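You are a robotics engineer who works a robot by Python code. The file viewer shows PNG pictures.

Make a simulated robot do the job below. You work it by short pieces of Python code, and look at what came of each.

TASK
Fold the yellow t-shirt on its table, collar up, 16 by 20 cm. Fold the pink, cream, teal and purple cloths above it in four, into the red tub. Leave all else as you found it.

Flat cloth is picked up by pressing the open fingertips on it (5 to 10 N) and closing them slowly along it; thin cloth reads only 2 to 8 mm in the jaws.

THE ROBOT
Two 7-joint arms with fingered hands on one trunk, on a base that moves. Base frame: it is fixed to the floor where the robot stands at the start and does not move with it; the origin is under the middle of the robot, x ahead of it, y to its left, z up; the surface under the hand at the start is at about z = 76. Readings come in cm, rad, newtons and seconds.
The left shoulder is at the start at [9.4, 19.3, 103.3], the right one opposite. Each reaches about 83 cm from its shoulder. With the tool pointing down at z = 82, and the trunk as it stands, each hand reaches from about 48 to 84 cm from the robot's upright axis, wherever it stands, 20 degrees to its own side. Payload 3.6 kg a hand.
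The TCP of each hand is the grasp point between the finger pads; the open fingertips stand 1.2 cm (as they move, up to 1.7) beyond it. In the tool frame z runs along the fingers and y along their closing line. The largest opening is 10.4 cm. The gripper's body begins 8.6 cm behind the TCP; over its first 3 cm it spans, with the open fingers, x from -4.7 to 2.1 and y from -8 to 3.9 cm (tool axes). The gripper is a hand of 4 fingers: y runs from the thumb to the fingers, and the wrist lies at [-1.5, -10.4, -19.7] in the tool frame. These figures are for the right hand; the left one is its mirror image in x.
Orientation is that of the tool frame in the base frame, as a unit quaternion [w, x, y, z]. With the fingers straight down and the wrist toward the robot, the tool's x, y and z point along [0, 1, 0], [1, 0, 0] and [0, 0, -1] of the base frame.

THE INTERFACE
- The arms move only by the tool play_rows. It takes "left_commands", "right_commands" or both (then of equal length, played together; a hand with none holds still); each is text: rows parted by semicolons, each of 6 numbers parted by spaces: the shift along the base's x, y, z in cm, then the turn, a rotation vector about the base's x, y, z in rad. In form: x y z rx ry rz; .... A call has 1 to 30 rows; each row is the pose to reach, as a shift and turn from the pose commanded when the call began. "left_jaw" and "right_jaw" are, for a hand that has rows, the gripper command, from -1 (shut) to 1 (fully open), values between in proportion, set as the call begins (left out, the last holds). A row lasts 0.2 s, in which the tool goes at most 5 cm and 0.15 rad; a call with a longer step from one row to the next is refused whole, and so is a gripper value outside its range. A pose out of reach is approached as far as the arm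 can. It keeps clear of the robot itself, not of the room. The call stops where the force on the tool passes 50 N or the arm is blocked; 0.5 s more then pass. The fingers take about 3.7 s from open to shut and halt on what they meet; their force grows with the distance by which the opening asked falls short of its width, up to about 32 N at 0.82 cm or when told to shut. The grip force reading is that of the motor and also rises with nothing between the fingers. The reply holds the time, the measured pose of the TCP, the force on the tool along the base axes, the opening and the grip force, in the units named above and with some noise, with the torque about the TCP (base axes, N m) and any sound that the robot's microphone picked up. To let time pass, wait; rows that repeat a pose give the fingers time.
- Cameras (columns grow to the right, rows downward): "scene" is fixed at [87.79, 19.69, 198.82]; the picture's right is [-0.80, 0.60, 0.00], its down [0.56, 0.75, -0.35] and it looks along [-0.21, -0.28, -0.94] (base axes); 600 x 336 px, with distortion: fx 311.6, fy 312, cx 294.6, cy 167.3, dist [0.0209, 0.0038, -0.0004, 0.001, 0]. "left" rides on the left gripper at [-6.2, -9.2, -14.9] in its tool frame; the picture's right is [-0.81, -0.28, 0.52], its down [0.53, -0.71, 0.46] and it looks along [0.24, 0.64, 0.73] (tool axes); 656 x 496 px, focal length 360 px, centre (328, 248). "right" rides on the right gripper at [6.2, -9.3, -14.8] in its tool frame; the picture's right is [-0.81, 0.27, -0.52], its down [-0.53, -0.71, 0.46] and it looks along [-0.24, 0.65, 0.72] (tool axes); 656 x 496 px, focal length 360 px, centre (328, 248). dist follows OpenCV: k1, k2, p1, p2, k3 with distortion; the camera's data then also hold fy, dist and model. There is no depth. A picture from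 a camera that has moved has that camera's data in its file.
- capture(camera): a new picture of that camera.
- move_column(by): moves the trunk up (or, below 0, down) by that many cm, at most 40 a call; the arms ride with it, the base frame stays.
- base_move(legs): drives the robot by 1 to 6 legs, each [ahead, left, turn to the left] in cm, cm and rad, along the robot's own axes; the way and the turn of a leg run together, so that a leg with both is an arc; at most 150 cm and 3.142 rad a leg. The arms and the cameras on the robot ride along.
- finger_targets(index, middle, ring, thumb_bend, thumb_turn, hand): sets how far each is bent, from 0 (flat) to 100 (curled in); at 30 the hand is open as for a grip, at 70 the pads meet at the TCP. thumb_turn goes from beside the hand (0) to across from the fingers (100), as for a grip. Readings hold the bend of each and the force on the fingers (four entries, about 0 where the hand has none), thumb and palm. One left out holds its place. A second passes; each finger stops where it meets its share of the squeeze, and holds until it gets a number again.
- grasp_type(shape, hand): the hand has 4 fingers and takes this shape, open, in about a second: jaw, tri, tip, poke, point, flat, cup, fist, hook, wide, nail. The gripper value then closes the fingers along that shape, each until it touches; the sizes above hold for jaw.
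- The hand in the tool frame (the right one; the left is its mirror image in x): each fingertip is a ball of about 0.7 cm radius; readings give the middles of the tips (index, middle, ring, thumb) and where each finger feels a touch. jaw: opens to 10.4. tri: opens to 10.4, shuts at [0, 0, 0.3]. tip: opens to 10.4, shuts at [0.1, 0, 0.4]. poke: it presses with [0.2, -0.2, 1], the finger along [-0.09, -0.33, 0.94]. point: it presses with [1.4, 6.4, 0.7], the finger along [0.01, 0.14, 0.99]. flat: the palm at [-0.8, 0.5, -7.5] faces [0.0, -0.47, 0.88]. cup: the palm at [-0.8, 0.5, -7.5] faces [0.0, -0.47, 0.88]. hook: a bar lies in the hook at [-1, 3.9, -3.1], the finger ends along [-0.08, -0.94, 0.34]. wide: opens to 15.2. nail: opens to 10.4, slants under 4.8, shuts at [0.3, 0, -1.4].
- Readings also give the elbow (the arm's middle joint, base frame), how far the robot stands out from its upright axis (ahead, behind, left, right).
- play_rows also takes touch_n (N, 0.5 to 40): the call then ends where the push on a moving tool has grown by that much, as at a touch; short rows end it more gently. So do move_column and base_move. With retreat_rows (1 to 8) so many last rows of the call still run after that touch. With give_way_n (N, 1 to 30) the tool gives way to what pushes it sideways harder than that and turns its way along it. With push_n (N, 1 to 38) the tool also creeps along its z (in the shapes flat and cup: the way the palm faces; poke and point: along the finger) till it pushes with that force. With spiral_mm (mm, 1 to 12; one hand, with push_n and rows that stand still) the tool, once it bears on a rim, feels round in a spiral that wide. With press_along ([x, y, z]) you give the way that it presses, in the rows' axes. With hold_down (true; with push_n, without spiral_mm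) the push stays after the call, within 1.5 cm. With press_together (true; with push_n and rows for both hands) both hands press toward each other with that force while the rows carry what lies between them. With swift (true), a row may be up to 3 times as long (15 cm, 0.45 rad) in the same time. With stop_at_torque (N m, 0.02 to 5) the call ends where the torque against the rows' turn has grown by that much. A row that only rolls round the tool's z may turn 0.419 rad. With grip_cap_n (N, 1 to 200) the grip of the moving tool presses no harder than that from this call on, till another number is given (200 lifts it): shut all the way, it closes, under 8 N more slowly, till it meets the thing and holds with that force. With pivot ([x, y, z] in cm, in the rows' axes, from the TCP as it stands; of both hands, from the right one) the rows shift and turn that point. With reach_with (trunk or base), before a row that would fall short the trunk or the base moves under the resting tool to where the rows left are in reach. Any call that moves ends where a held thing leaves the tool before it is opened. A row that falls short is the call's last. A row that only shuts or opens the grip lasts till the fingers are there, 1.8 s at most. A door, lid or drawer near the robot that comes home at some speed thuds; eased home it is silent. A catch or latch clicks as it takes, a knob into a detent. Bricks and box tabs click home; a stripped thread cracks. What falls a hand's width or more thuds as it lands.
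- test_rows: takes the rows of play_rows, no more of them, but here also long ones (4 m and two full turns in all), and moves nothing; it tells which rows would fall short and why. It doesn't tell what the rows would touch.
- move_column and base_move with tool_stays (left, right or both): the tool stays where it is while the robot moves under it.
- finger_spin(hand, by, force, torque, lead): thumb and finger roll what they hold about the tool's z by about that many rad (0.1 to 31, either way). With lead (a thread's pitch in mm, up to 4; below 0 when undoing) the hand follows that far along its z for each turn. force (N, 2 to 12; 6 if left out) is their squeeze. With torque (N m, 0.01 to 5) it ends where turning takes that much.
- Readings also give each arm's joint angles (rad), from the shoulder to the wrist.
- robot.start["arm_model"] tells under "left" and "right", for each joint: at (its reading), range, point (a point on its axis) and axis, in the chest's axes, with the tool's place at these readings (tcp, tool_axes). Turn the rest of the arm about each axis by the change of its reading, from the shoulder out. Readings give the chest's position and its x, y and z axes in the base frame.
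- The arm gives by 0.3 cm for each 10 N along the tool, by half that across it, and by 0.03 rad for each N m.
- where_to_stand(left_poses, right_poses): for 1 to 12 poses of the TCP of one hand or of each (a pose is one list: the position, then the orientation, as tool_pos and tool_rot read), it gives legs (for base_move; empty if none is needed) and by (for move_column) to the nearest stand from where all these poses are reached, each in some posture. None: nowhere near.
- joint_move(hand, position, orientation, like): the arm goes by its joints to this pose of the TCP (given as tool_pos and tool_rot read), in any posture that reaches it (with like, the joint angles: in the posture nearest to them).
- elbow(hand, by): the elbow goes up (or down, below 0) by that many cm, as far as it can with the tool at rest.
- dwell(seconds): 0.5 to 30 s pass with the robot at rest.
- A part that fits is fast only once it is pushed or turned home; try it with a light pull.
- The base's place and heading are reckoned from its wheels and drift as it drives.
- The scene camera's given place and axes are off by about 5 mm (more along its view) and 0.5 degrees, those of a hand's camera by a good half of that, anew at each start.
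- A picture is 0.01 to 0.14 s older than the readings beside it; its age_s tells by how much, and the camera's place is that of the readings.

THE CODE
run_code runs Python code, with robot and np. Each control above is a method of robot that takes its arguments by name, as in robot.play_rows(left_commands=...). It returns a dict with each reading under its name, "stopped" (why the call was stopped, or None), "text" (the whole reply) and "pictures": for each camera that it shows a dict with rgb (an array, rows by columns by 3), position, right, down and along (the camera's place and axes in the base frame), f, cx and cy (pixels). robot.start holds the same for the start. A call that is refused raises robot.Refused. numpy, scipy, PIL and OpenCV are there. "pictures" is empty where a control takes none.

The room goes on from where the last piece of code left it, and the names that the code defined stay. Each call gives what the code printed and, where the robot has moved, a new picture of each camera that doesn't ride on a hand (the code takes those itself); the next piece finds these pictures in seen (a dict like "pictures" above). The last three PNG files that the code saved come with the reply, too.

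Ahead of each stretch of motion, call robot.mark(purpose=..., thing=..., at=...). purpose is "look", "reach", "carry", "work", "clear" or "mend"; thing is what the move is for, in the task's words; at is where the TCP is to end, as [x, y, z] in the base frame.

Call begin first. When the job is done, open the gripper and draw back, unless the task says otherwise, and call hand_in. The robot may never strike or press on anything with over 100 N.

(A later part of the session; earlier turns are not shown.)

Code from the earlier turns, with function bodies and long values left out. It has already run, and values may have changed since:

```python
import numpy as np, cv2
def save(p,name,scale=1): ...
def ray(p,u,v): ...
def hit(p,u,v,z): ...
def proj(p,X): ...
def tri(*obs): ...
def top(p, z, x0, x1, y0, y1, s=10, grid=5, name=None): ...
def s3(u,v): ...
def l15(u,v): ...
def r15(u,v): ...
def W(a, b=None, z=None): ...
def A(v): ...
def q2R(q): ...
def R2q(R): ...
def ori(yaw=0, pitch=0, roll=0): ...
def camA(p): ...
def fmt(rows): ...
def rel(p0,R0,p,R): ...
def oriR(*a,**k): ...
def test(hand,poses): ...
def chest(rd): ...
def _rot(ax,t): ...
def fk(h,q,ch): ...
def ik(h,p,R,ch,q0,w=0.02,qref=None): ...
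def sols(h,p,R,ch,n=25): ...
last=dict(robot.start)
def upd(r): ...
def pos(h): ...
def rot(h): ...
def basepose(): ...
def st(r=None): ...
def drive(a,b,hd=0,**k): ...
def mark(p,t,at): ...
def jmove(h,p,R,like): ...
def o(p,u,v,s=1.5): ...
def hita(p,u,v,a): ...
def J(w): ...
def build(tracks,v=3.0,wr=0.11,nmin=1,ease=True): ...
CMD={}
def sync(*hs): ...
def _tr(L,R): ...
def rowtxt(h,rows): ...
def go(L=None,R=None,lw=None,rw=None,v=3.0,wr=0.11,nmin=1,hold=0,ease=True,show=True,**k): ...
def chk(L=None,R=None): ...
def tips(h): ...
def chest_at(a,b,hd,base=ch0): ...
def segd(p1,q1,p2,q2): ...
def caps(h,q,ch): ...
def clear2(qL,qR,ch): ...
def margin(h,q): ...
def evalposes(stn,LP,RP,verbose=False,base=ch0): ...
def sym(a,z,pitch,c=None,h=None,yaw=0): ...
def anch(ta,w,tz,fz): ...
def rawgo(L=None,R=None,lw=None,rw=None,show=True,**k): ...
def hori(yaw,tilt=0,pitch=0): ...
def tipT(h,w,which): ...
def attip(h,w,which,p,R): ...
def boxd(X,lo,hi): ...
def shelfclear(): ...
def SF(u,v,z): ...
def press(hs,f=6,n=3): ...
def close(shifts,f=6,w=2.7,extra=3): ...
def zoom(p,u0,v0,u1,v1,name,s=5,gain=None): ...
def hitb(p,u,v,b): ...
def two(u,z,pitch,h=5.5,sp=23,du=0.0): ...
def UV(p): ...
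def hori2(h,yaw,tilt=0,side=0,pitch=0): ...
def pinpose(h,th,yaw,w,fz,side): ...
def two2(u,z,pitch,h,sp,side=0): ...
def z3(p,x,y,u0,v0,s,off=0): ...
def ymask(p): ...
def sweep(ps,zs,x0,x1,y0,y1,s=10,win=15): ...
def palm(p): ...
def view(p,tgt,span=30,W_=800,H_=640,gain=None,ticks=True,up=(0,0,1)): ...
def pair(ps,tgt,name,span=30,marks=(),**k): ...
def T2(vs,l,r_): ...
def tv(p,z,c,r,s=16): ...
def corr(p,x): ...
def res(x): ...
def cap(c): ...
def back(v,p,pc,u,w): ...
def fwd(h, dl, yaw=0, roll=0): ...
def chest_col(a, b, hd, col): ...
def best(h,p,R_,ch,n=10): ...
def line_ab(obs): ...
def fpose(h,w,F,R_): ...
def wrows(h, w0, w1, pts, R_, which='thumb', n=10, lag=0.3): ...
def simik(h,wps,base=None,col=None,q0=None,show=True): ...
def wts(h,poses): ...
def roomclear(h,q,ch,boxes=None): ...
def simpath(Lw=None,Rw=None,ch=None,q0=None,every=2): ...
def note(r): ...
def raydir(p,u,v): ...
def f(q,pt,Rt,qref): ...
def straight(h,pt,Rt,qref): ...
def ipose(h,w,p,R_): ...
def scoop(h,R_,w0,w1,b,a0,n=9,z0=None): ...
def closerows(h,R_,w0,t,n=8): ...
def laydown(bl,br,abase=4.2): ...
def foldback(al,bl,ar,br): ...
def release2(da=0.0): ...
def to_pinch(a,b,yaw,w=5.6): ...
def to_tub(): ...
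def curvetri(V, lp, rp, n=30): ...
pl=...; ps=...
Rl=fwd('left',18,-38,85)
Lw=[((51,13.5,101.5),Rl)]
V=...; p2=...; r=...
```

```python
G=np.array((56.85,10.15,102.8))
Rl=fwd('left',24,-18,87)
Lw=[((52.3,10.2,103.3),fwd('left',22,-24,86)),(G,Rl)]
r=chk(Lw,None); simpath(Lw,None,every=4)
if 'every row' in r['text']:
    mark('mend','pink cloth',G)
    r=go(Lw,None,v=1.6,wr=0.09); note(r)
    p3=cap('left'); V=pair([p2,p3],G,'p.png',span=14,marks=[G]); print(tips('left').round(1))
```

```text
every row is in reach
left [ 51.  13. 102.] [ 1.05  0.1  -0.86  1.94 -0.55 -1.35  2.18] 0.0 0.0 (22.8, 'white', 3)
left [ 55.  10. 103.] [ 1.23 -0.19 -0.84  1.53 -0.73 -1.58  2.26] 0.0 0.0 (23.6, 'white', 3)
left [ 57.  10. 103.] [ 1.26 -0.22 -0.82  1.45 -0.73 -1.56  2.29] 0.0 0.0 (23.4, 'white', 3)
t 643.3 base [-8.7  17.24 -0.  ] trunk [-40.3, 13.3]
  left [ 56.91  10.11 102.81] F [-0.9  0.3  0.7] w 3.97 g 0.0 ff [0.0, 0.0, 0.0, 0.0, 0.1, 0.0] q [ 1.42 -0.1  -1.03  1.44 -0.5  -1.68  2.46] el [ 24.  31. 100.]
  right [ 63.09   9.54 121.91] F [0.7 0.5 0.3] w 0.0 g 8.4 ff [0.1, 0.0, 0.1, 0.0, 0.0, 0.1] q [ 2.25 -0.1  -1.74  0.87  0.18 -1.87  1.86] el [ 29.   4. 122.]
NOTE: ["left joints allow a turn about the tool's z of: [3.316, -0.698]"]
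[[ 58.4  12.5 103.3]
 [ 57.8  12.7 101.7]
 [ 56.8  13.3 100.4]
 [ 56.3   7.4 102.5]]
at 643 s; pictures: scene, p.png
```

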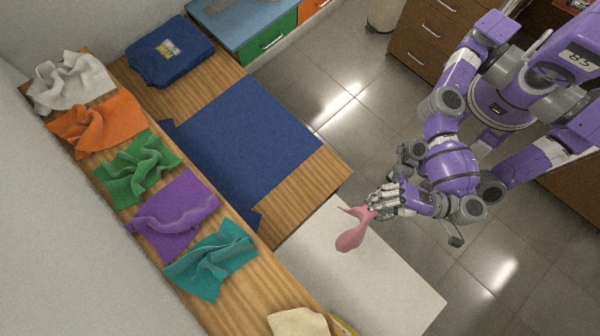

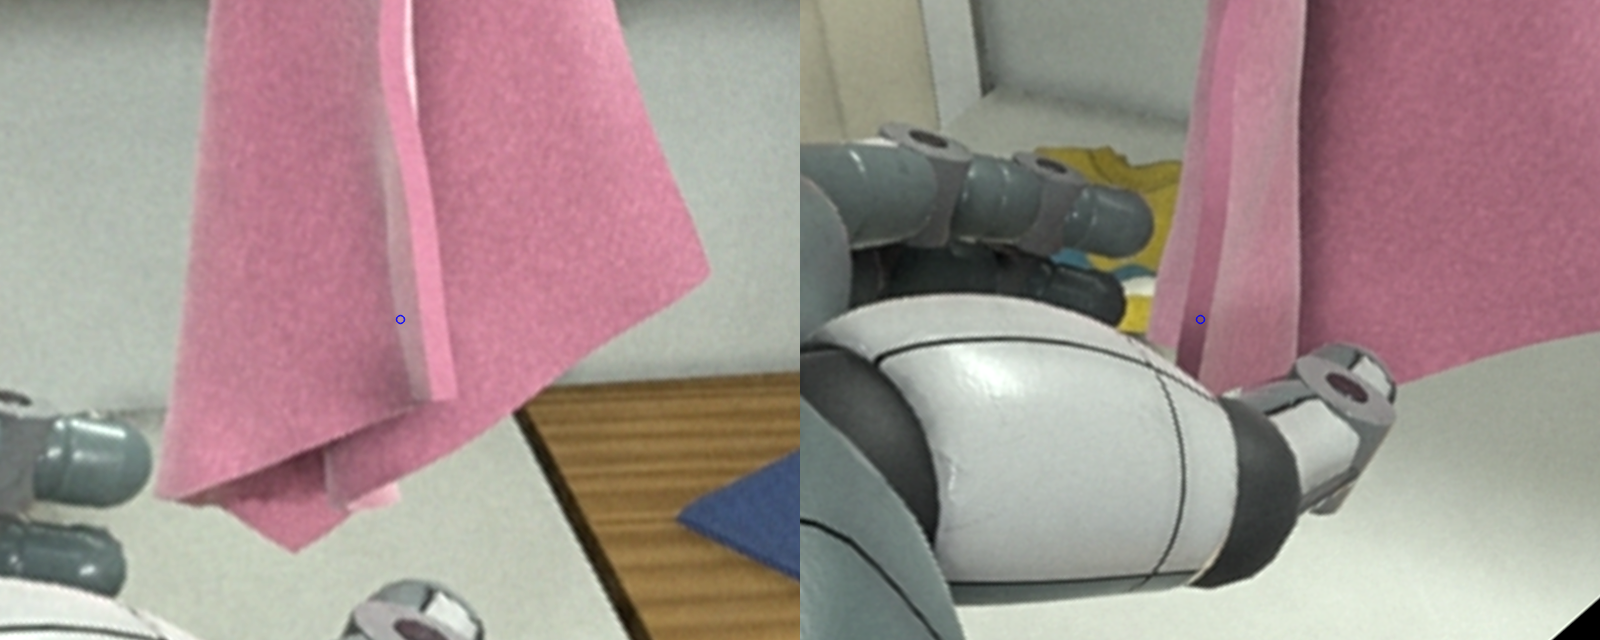

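```python
r=rawgo([(G,Rl)]*9,None,lw=0,grip_cap_n=8); print(last['left_fingertips'])
p3=cap('left'); save(p3,'l.png',1.5)
Lw=[((58,17,103.5),fwd('left',28,-24,65)),((59,23.5,107),fwd('left',33,-22,36)),((58,27.3,112),fwd('left',38,-14,6))]
Rw=[((62,7.5,120),fwd('right',36,-22,16)),((60,6.5,116.5),fwd('right',39,-3,11)),((58,7.3,112),fwd('right',38,14,6))]
r=chk(Lw,Rw); simpath(Lw,Rw,every=3)
rows=build(_tr(Lw,Rw),3,0.11); print([round(float(np.linalg.norm(a[0]-b[0])),1) for a,b in zip(rows['left'],rows['right'])])
```

```text
t 647.1 base [-8.7  17.24 -0.  ] trunk [-40.3, 13.3]
  left [ 56.89  10.14 102.82] F [-0.3  0.2  1.5] w 0.0 g 8.4 ff [0.0, 0.1, 0.1, 0.0, 0.0, 0.0] q [ 1.42 -0.1  -1.03  1.44 -0.5  -1.68  2.46] el [ 24.  31. 100.]
  right [ 63.07   9.53 121.94] F [-0.1  0.3  0.6] w 0.0 g 8.5 ff [0.1, 0.0, 0.0, 0.0, 0.0, 0.1] q [ 2.25 -0.1  -1.74  0.87  0.18 -1.87  1.86] el [ 29.   4. 122.]
[[-0.75, 0.27, 0.42], [1.24, 0.44, 0.51], [2.73, -0.09, -0.02], [0.07, -1.19, 0.4]]
every row is in reach
left [ 57.  11. 103.] [ 1.41 -0.06 -1.04  1.48 -0.49 -1.66  2.42] 0.0 0.0 (23.4, 'white', 3)
left [ 58.  16. 103.] [ 1.43  0.23 -1.1   1.71 -0.39 -1.48  2.2 ] 0.0 0.0 (24.2, 'white', 3)
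left [ 59.  21. 105.] [ 1.51  0.49 -1.15  1.82 -0.29 -1.26  1.97] 0.0 0.0 (26.6, 'white', 3)
left [ 59.  25. 109.] [ 1.66  0.69 -1.22  1.9  -0.15 -1.06  1.7 ] 0.0 0.0 (27.6, 'shelf', 3)
left [ 58.  27. 112.] [ 1.8   0.81 -1.29  1.95  0.01 -0.94  1.45] 0.0 0.0 (28.4, 'shelf', 3)
right [ 63.   9. 122.] [ 2.26 -0.04 -1.73  0.98  0.18 -1.88  1.86] 0.0 0.0 (26.5, 'shelf', 3)
right [ 62.   8. 120.] [ 2.28  0.26 -1.7   1.44  0.22 -1.75  1.84] 0.0 0.0 (26.7, 'shelf', 3)
right [ 61.   7. 118.] [ 2.28  0.51 -1.71  1.74  0.21 -1.51  1.81] 0.0 0.0 (27.1, 'shelf', 3)
right [ 59.   7. 115.] [ 2.25  0.71 -1.76  1.91  0.11 -1.19  1.79] 0.0 0.0 (27.8, 'shelf', 3)
right [ 58.   7. 112.] [ 2.2   0.82 -1.79  1.95 -0.03 -0.94  1.81] 0.0 0.0 (28.4, 'shelf', 3)
[20.0, 19.8, 19.6, 19.5, 19.5, 19.4, 19.4, 19.4, 19.5, 19.5, 19.6, 19.6, 19.8, 19.9, 20.0]
at 648 s; pictures: scene, l.png
```

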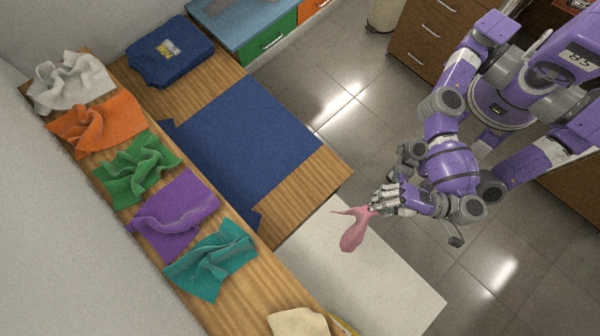

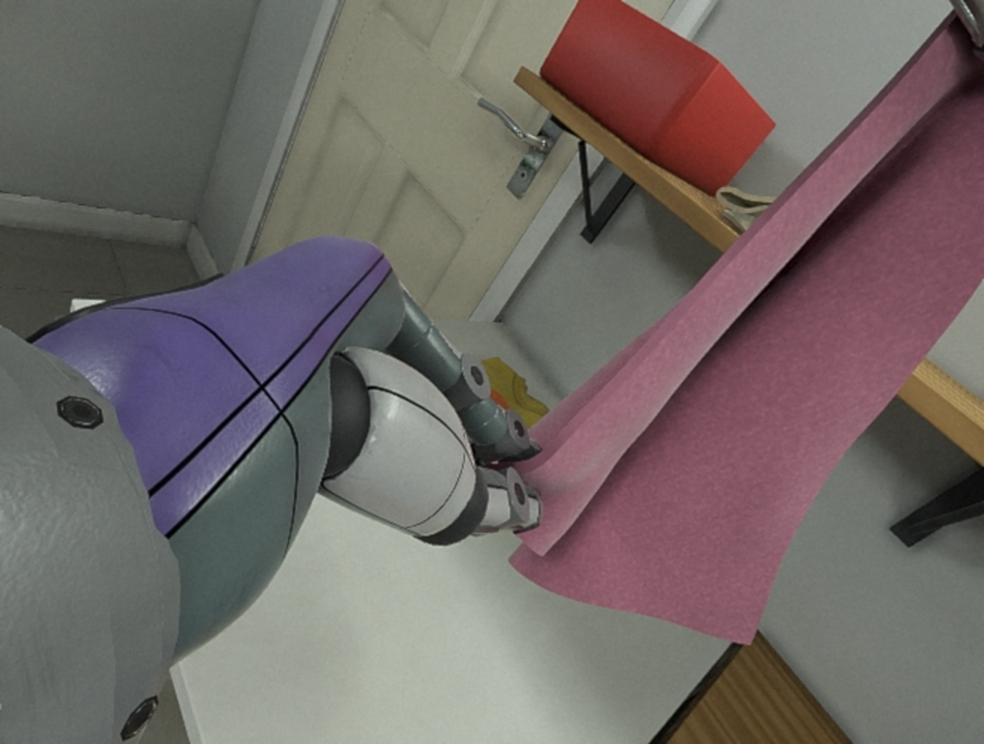

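```python
mark('work','pink cloth',(58,27.3,112))
r=go(Lw,Rw,v=3); note(r); print(last['left_fingertips'],last['right_fingertips'])
pl=cap('left'); save(pl,'l.png',1.2); pr=cap('right'); save(pr,'r.png',1.2); ps=cap('scene'); zoom(ps,310,150,490,300,'z.png',s=5)
```

```text
t 652.0 base [-8.7  17.24 -0.  ] trunk [-40.3, 13.3]
  left [ 58.01  27.31 111.95] F [-0.4 -0.1  0.5] w 0.0 g 9.0 ff [0.0, 0.0, 0.1, 0.1, 0.0, 0.1] q [ 1.81  0.81 -1.29  1.95  0.01 -0.94  1.45] el [ 21.  57. 112.]
  right [ 58.05   7.3  111.93] F [0.2 0.8 0.7] w 0.0 g 7.9 ff [0.1, 0.1, 0.1, 0.2, 0.0, 0.0] q [ 2.13  0.83 -1.7   1.95 -0.02 -0.94  1.74] el [ 22. -23. 118.]
NOTE: ["left joints allow a turn about the tool's z of: [5.76, -2.094]", "right joints allow a turn about the tool's z of: [2.094, -5.76]"]
[[-0.75, 0.27, 0.42], [1.1, 0.28, 0.44], [2.73, -0.09, -0.02], [0.07, -1.19, 0.4]] [[0.7, 0.44, 0.52], [-1.07, 0.1, 0.53], [-2.89, -0.06, 0.06], [0.0, -1.07, 0.39]]
at 653 s; pictures: scene, l.png, r.png, z.png
```

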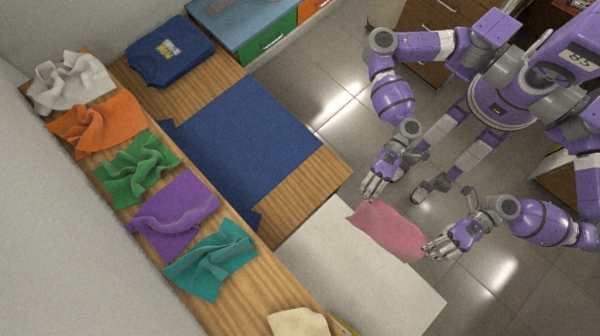

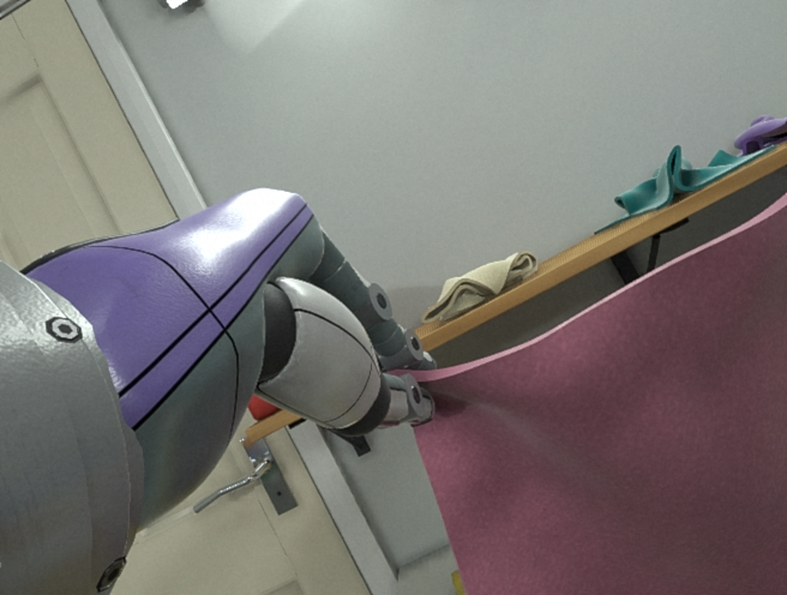

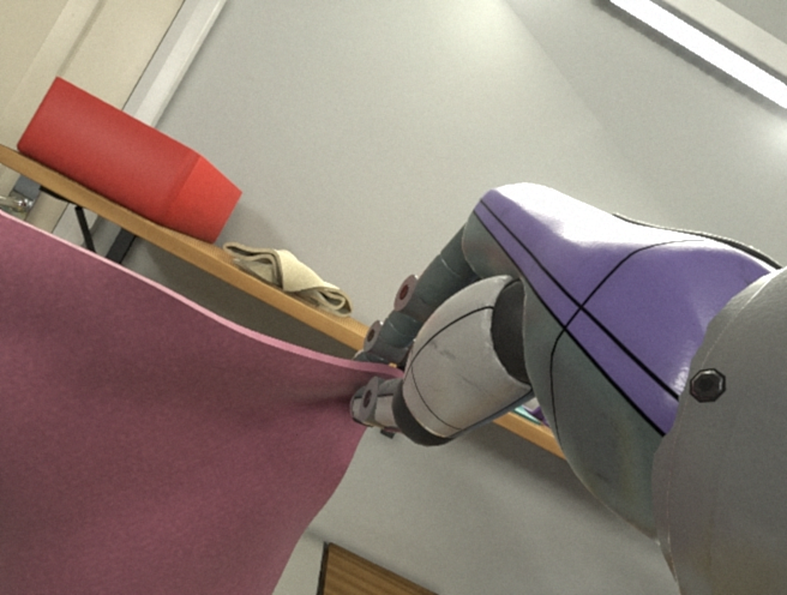

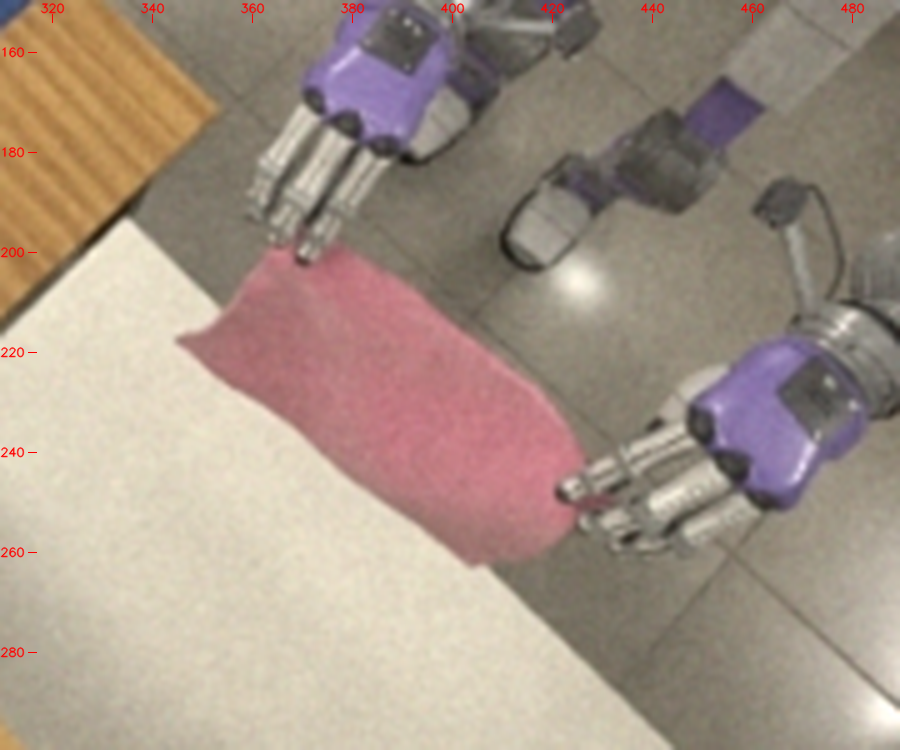

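```python
bl,br=27.8,6.8
RL=fwd('left',48,-14,6); RR=fwd('right',48,14,6)
Lw=[((47,bl,105),fwd('left',42,-14,6)),((46.8,bl,95),RL),((47.5,bl,89),RL),((53,bl,86.8),RL),((62,bl,86.8),RL)]
Rw=[((47,br,105),fwd('right',42,14,6)),((46.8,br,95),RR),((47.5,br,89),RR),((53,br,86.8),RR),((62,br,86.8),RR)]
chk(Lw,Rw); simpath(Lw,Rw,every=3)
```

```text
every row is in reach
left [ 56.  27. 112.] [ 1.79  0.84 -1.29  2.03  0.   -0.98  1.46] 0.0 0.0 (30.2, 'shelf', 3)
left [ 47.  28. 106.] [ 1.65  0.97 -1.34  2.35 -0.12 -1.17  1.53] 0.0 0.0 (29.0, 'white', 3)
left [47. 28. 96.] [ 1.49  0.94 -1.44  2.25 -0.28 -1.11  1.61] 0.0 0.0 (19.6, 'white', 3)
left [50. 28. 87.] [ 1.38  0.83 -1.48  1.94 -0.5  -0.95  1.77] 0.0 0.0 (10.1, 'white', 3)
left [61. 28. 87.] [ 1.49  0.65 -1.45  1.51 -0.45 -0.7   1.81] 0.0 0.0 (8.8, 'white', 3)
left [62. 28. 87.] [ 1.5   0.62 -1.45  1.44 -0.45 -0.66  1.82] 0.0 0.0 (8.8, 'white', 3)
right [ 56.   7. 112.] [ 2.12  0.86 -1.7   2.03 -0.02 -0.98  1.74] 0.0 0.0 (30.2, 'shelf', 3)
right [ 47.   7. 106.] [ 2.03  0.98 -1.76  2.35 -0.13 -1.19  1.77] 0.0 0.0 (29.0, 'white', 3)
right [47.  7. 96.] [ 1.86  0.93 -1.86  2.24 -0.29 -1.17  1.86] 0.0 0.0 (19.6, 'white', 3)
right [50.  7. 87.] [ 1.71  0.81 -1.9   1.94 -0.49 -1.06  2.02] 0.0 0.0 (10.1, 'white', 3)
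right [61.  7. 87.] [ 1.75  0.63 -1.85  1.51 -0.45 -0.79  2.11] 0.0 0.0 (8.8, 'white', 3)
right [62.  7. 87.] [ 1.75  0.6  -1.84  1.44 -0.45 -0.75  2.12] 0.0 0.0 (8.8, 'white', 3)
at 653 s; pictures: scene
```

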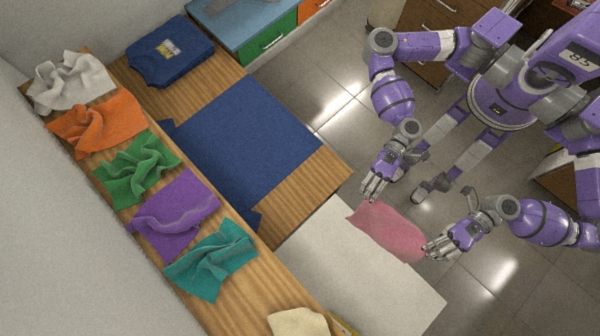

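```python
mark('work','pink cloth',(75,bl,86.8))
r=laydown(bl,br); print(last['left_fingertips'],last['right_fingertips'])
pl=cap('left'); save(pl,'l.png',1.2); pr=cap('right'); save(pr,'r.png',1.2); ps=cap('scene'); top(ps,76.4,50,90,-5,40,s=18,name='t.png');
```

```text
every row is in reach
t 657.1 base [-8.7  17.24 -0.  ] trunk [-40.3, 13.3]
  left [62.02 27.76 86.81] F [-0.3 -0.3  0.4] w 0.0 g 7.8 ff [0.1, 0.1, 0.0, 0.0, 0.0, 0.0] q [ 1.5   0.61 -1.44  1.44 -0.45 -0.66  1.82] el [ 22.  52. 103.]
  right [62.07  6.82 86.79] F [-0.1  0.8  0.5] w 0.0 g 7.7 ff [0.0, 0.0, 0.0, 0.0, 0.0, 0.0] q [ 1.73  0.6  -1.82  1.43 -0.46 -0.74  2.11] el [ 24. -17. 108.]
NOTE: ["left joints allow a turn about the tool's z of: [5.585, -2.967]", "right joints allow a turn about the tool's z of: [2.967, -0.698]"]
t 659.0 base [ 3.99 17.38  0.  ] trunk [-40.4, 13.3]
  left [74.57 27.89 86.84] F [-0.2 -0.6  0.4] w 0.0 g 8.4 ff [0.1, 0.0, 0.1, 0.0, 0.1, 0.1] q [ 1.5   0.61 -1.44  1.44 -0.45 -0.66  1.82] el [ 34.  52. 103.]
  right [74.69  6.92 86.84] F [-0.1  0.9  0.5] w 0.0 g 7.4 ff [0.1, 0.0, 0.0, 0.1, 0.0, 0.0] q [ 1.73  0.6  -1.82  1.44 -0.45 -0.74  2.11] el [ 37. -17. 108.]
[[-0.82, 0.36, 0.37], [1.1, 0.28, 0.44], [2.73, -0.09, -0.02], [0.07, -1.19, 0.4]] [[0.7, 0.44, 0.52], [-1.07, 0.1, 0.53], [-2.89, -0.06, 0.06], [0.0, -1.07, 0.39]]
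at 659 s; pictures: scene, l.png, r.png, t.png
```

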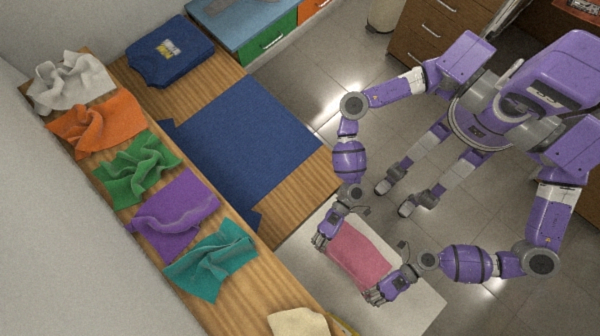

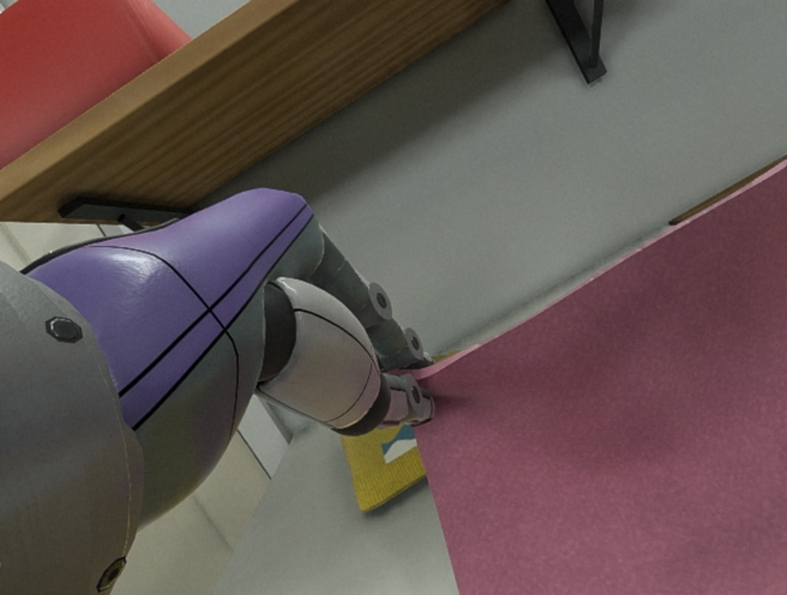

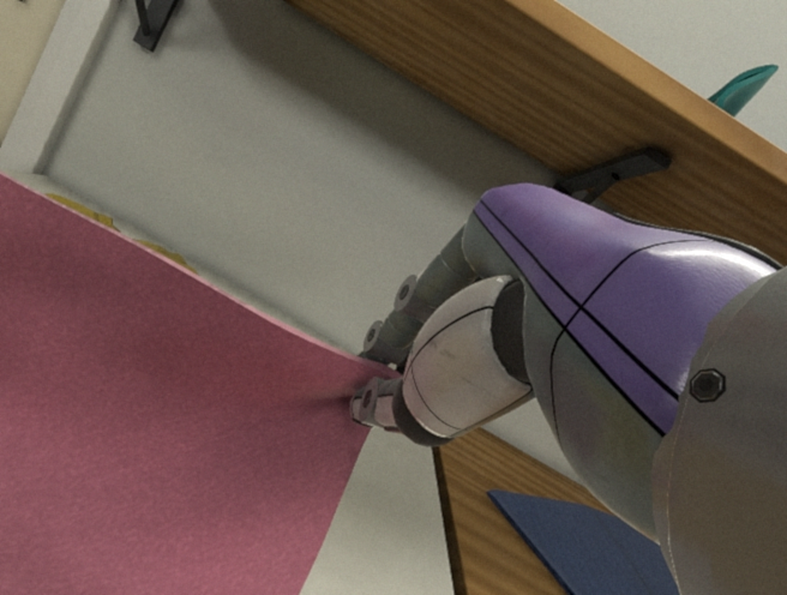

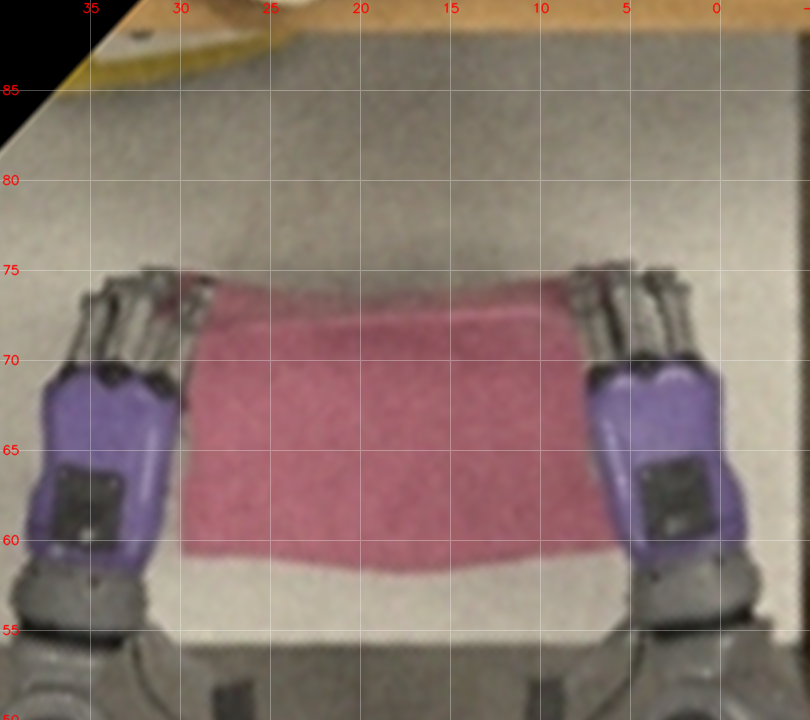

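```python
mark('work','pink cloth',(61.3,28.1,78.5))
r=foldback(61.3,28.1,61.7,7.1)
pl=cap('left'); save(pl,'l.png',1.2); pr=cap('right'); save(pr,'r.png',1.2); ps=cap('scene'); top(ps,76.8,50,80,-2,38,s=22,name='t.png');
```

```text
every row is in reach
t 661.7 base [ 4.02 17.37  0.  ] trunk [-40.4, 13.3]
  left [61.35 28.11 78.47] F [-0.1 -0.3  0.1] w 0.0 g 8.0 ff [0.0, 0.0, 0.1, 0.1, 0.1, 0.0] q [ 1.29  0.76 -1.53  1.78 -0.53 -0.91  1.8 ] el [ 29.  56. 100.]
  right [61.76  7.09 78.49] F [0.1 0.9 1. ] w 0.0 g 8.0 ff [0.0, 0.0, 0.1, 0.0, 0.0, 0.0] q [ 1.57  0.72 -1.91  1.77 -0.5  -1.02  2.05] el [ 33. -20. 104.]
NOTE: ["left joints allow a turn about the tool's z of: [5.411, -3.316]", "right joints allow a turn about the tool's z of: [3.316, -5.585]"]
at 662 s; pictures: scene, l.png, r.png, t.png
```

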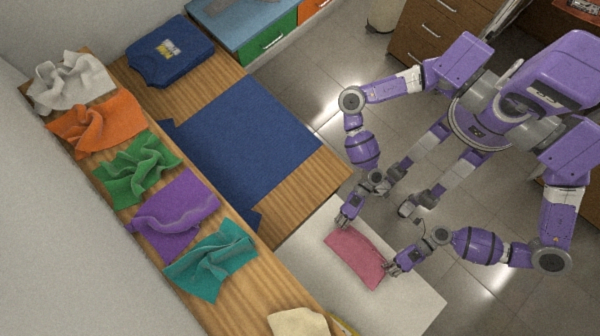

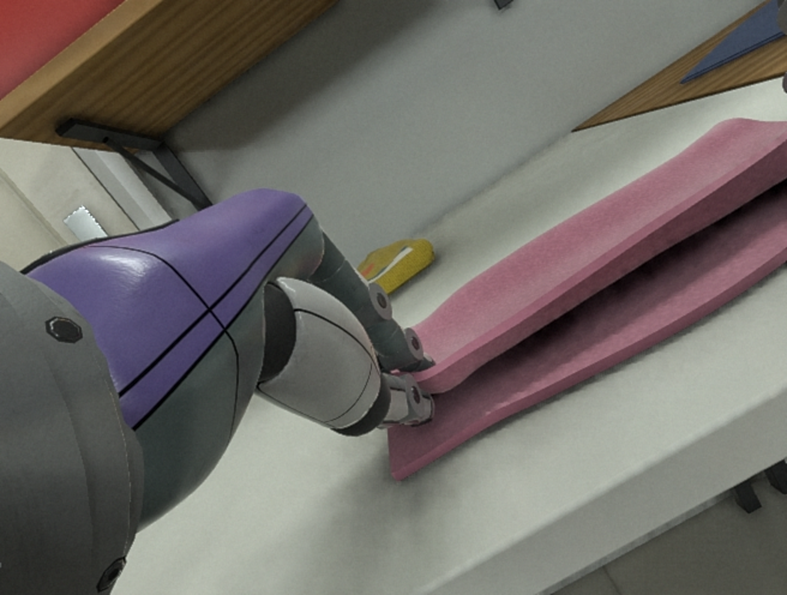

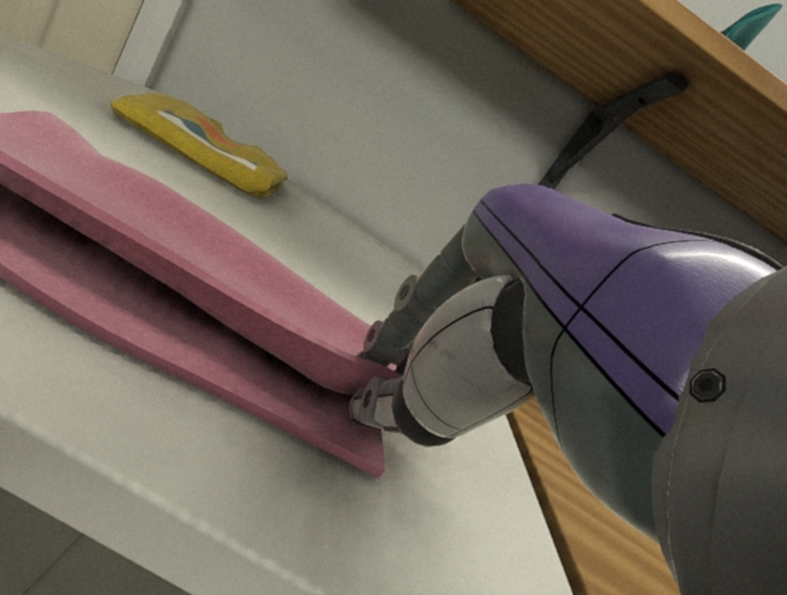

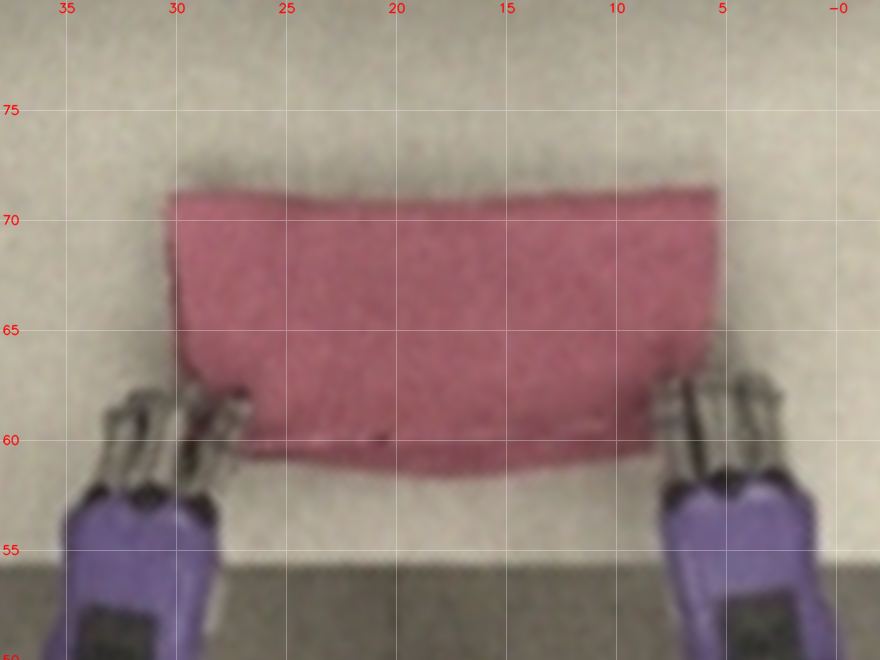

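```python
mark('clear','pink cloth',(58,32,79))
r=release2(-0.4); note(r)
pl=cap('left'); save(pl,'l.png',1.2); pr=cap('right'); save(pr,'r.png',1.2); ps=cap('scene'); top(ps,76.8,50,80,-2,38,s=22,name='t.png');
```

```text
t 665.7 base [ 4.02 17.37  0.  ] trunk [-40.4, 13.3]
  left [59.3  32.14 79.37] F [0.  0.4 0.7] w 2.89 g 0.2 ff [0.0, 0.0, 0.0, 0.0, 0.0, 0.0] q [ 1.28  0.9  -1.54  1.89 -0.56 -0.88  1.84] el [ 26.  59. 102.]
  right [59.77  3.17 79.41] F [0.1 0.7 0.2] w 2.94 g 0.0 ff [0.0, 0.1, 0.1, 0.0, 0.1, 0.0] q [ 1.59  0.85 -1.94  1.87 -0.55 -1.    2.07] el [ 31. -24. 106.]
NOTE: ["left joints allow a turn about the tool's z of: [5.411, -2.618]", "right joints allow a turn about the tool's z of: [2.618, -5.411]"]
at 666 s; pictures: scene, l.png, r.png, t.png
```

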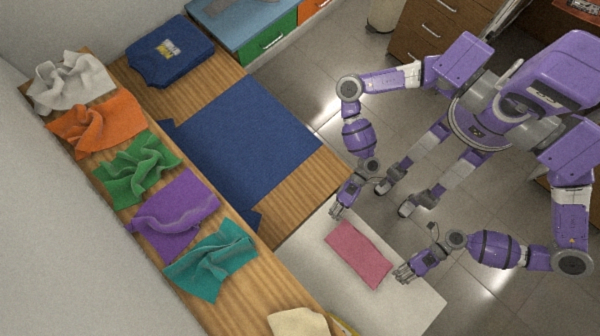

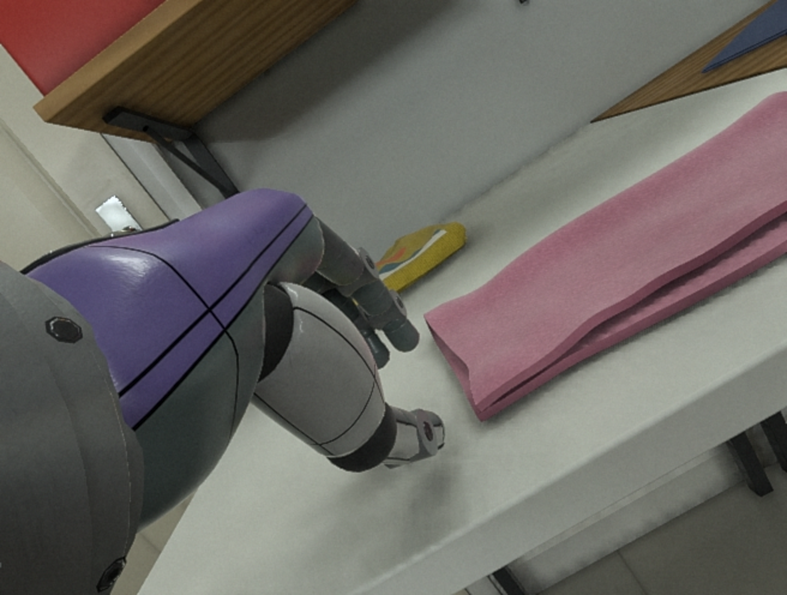

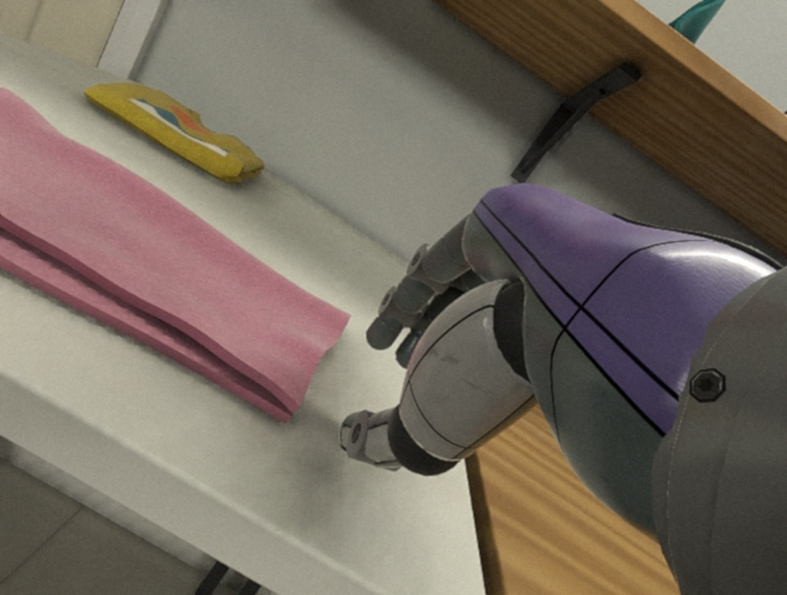

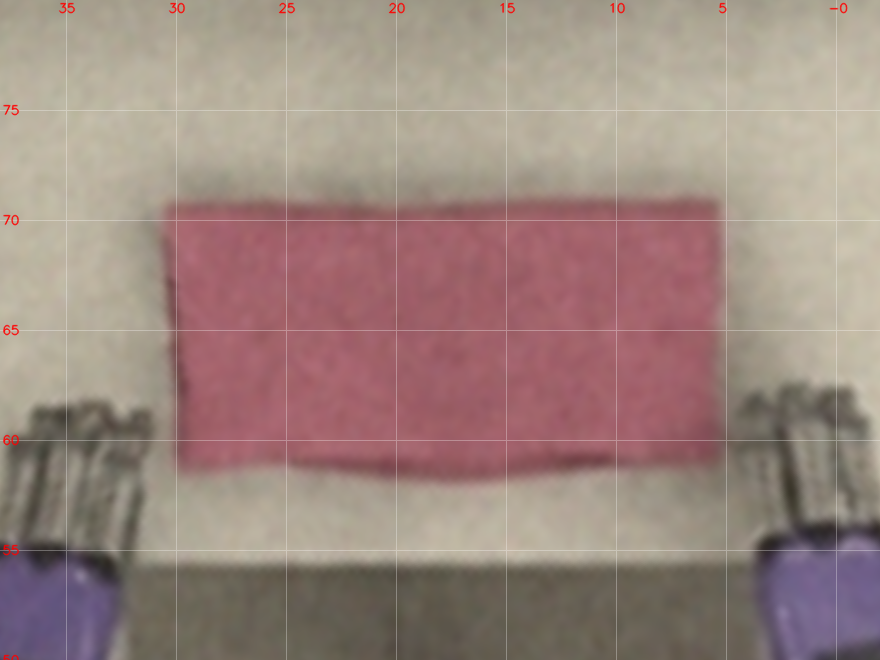

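```python
mark('reach','pink cloth',(63.6,17.9,78.6))
r=to_pinch(63.6,17.9,-90,w=4.5); print(tips('left').round(1))
pl=cap('left'); save(pl,'l.png',1.2); pr=cap('right'); save(pr,'r.png',1.2); ps=cap('scene'); top(ps,77.2,50,80,-2,38,s=22,name='t.png');
```

```text
NOTE: ["left joints allow a turn about the tool's z of: [0.873, -1.571]", "right joints allow a turn about the tool's z of: [2.094, -5.236]"]
left [66. 32. 85.] [ 1.69  0.89 -1.69  2.    0.16 -0.82  1.18] 0.0 0.0 (7.5, 'white', 3)
left [64. 24. 84.] [ 2.11  0.63 -2.11  1.8   0.94 -0.39  0.54] 0.0 0.0 (7.0, 'white', 3)
left [64. 18. 80.] [ 1.84  0.36 -1.79  1.26  2.   -0.76 -0.93] 0.0 0.0 (2.8, 'white', 3)
left [64. 18. 79.] [ 1.81  0.34 -1.79  1.22  2.   -0.75 -0.97] 0.0 0.0 (1.1, 'white', 3)
every row is in reach
t 671.8 base [10.66 20.84  0.  ] trunk [-40.4, 13.2]
  left [63.56 17.92 78.66] F [0.5 0.6 0.3] w 4.27 g 0.0 ff [0.0, 0.0, 0.0, 0.0, 0.0, 0.1] q [ 1.84  0.34 -1.84  1.23  2.05 -0.71 -0.98] el [ 47.  48. 110.]
  right [61.5   5.54 83.  ] F [0.1 0.6 0.3] w 2.94 g 0.1 ff [0.1, 0.0, 0.1, 0.0, 0.0, 0.0] q [ 1.6   1.02 -1.97  2.1  -0.66 -1.03  2.03] el [ 34. -23. 108.]
NOTE: ["left joints allow a turn about the tool's z of: [0.698, -0.349]"]
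[[63.  14.9 78.3]
 [64.8 14.9 78.2]
 [66.4 14.9 78.6]
 [63.6 20.9 78.4]]
at 672 s; pictures: scene, l.png, r.png, t.png
```

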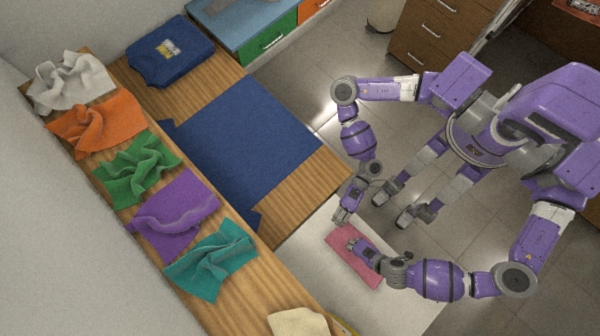

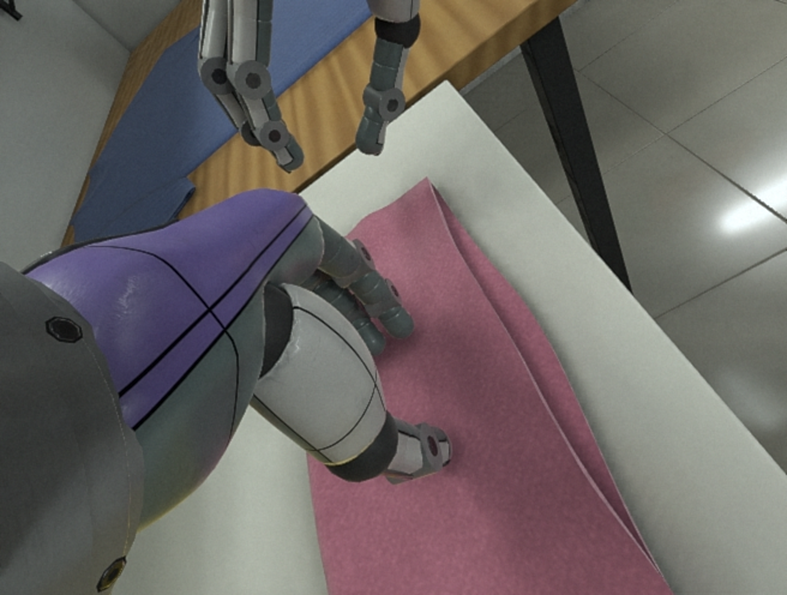

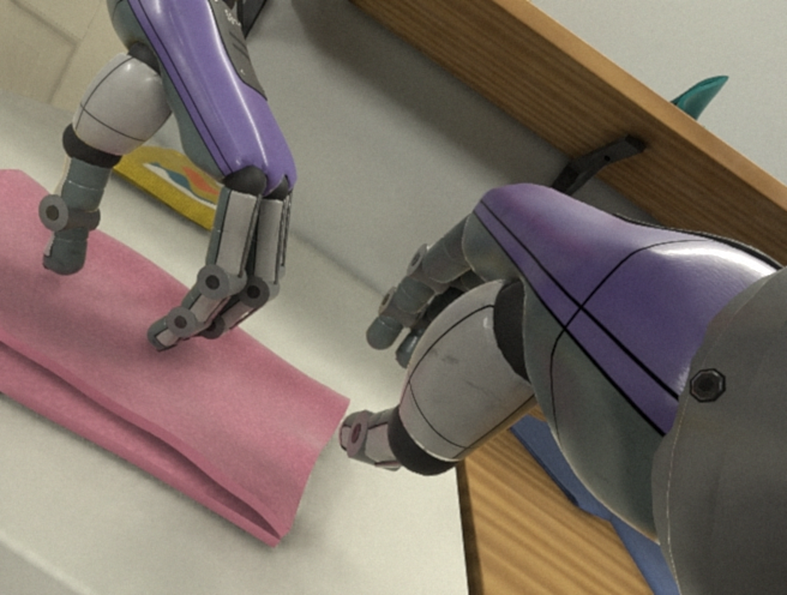

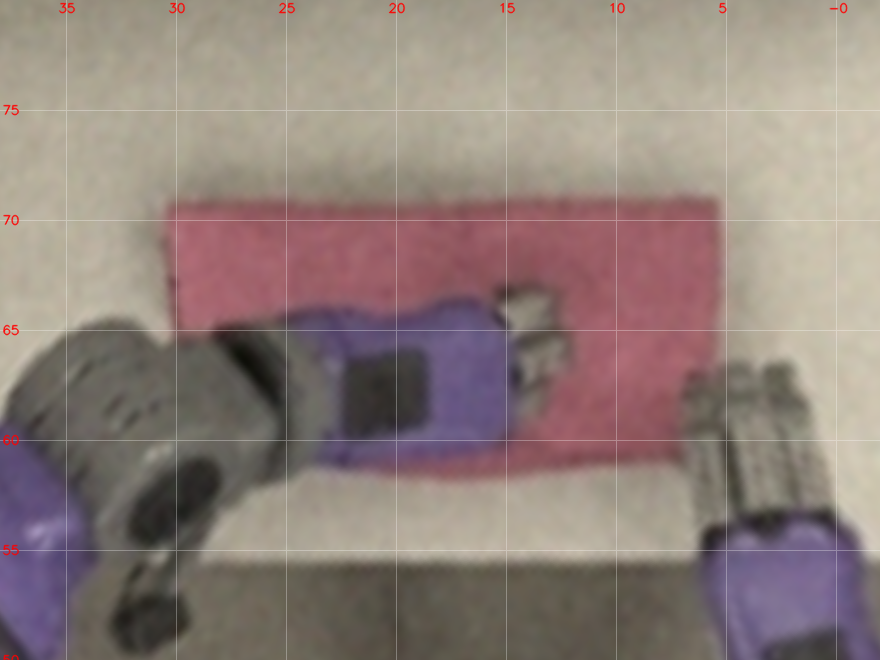

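```python
print(tri((pl,429/1.2,178/1.2),(pr,286/1.2,532/1.2)))
print(hit(pr,277/1.2,546/1.2,76.1).round(1),hit(pr,349/1.2,399/1.2,77.0).round(1),hit(pl,429/1.2,178/1.2,77.1).round(1))
```

```text
(array([58.3,  5.6, 76.9]), [0.05, 0.05])
[58.4  5.5 76.1] [71.   5.4 77. ] [58.2  5.9 77.1]
at 672 s; pictures: none, as the robot has not moved
```

```python
mark('work','pink cloth',(63.6,17.9,91))
r=go([((63.6,17.95,77.9),CMD['left'][1])],None,v=0.6,show=False,ease=False)
r=press(['left'],8.5); st(r)
p,R=CMD['left']
r=rawgo([(p,R)]*9,None,lw=0,push_n=8.5,grip_cap_n=13); print(last['left_fingertips'])
pl=cap('left'); save(pl,'l.png',1.2); pr=cap('right'); save(pr,'r.png',1.2)
```

```text
t 674.6 base [10.66 20.84  0.  ] trunk [-40.4, 13.2]
  left [63.62 17.86 77.68] F [0.2 1.3 8.2] w 4.42 g 0.1 ff [0.1, 0.0, 0.0, 0.0, 0.1, 0.0] q [ 1.81  0.33 -1.83  1.2   2.05 -0.72 -1.01] el [ 47.  48. 109.]
  right [61.45  5.55 83.01] F [0.1 0.6 0.5] w 2.94 g 0.1 ff [0.1, 0.0, 0.0, 0.1, 0.0, 0.1] q [ 1.6   1.02 -1.97  2.1  -0.66 -1.03  2.03] el [ 34. -23. 108.]
t 678.6 base [10.66 20.84  0.  ] trunk [-40.4, 13.2]
  left [63.65 17.8  77.73] F [0.1 0.4 8.4] w 0.21 g 13.0 ff [0.1, 0.1, 0.0, 0.1, 0.0, 0.0] q [ 1.81  0.33 -1.82  1.19  2.05 -0.72 -1.01] el [ 47.  48. 109.]
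  right [61.44  5.53 83.02] F [-0.2  0.5  0.1] w 2.94 g 0.1 ff [0.0, 0.0, 0.1, 0.1, 0.0, 0.0] q [ 1.6   1.02 -1.97  2.1  -0.66 -1.03  2.03] el [ 34. -23. 108.]
[[-0.65, 0.72, 0.38], [1.25, 0.72, 0.44], [2.83, 0.08, 0.06], [-0.02, -1.48, 0.36]]
at 679 s; pictures: scene, l.png, r.png
```

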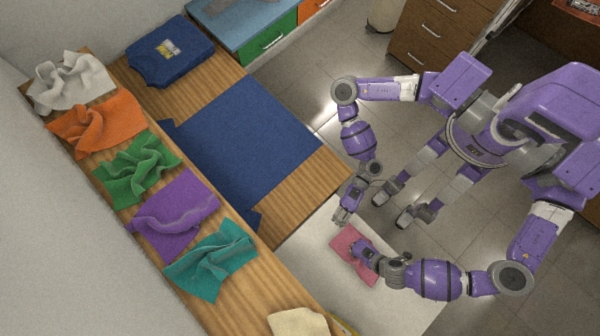

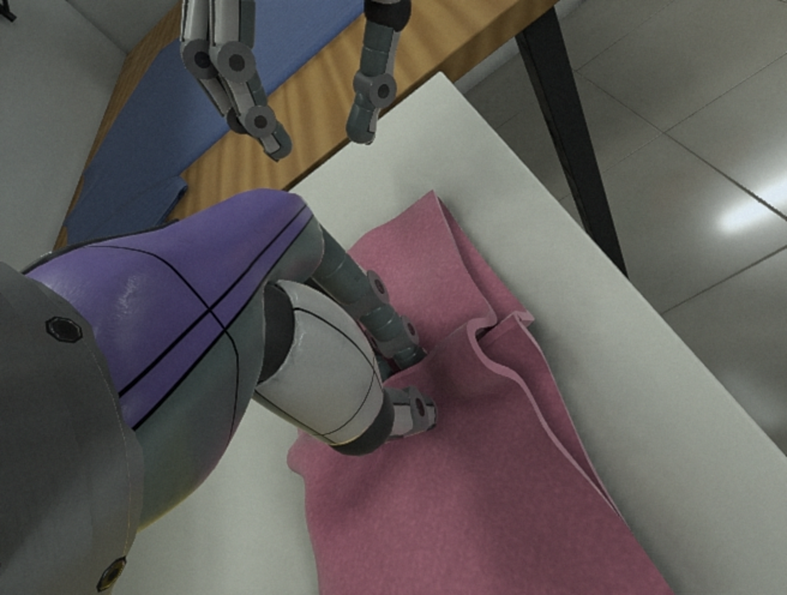

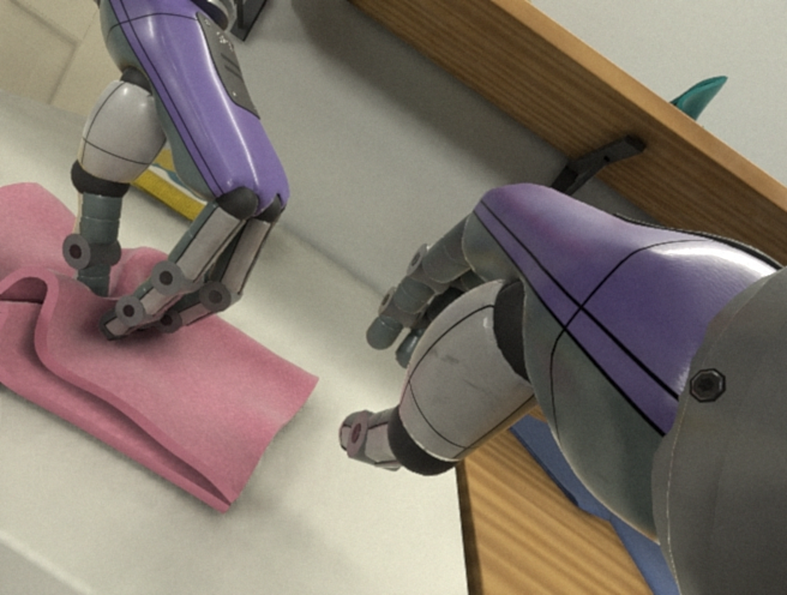

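```python
p,R=CMD['left']
r=go([((63.6,18.5,84),R),((63.6,19.5,92),hori(-86,0,3))],None,v=2.2); note(r); print(last['left_fingertips'])
pl=cap('left'); save(pl,'l.png',1.2); pr=cap('right'); save(pr,'r.png',1.2)
V=pair([pl,pr],(62,19,85),'p.png',span=22)
```

```text
t 680.9 base [10.66 20.84  0.  ] trunk [-40.4, 13.2]
  left [63.52 19.66 91.52] F [ 0.1  0.8 -0.4] w 0.16 g 13.5 ff [0.0, 0.0, 0.0, 0.0, 0.1, 0.0] q [ 2.12  0.49 -1.85  1.53  2.   -0.75 -0.69] el [ 46.  52. 118.]
  right [61.49  5.54 82.99] F [0.2 0.5 0.3] w 2.94 g 0.2 ff [0.0, 0.1, 0.1, 0.1, 0.0, 0.1] q [ 1.6   1.02 -1.97  2.1  -0.66 -1.03  2.03] el [ 34. -23. 108.]
NOTE: ["left joints allow a turn about the tool's z of: [2.094, -0.349]"]
[[-0.58, 0.63, 0.41], [1.08, 0.69, 0.35], [2.83, 0.08, 0.06], [-0.02, -1.48, 0.36]]
at 682 s; pictures: scene, l.png, r.png, p.png
```

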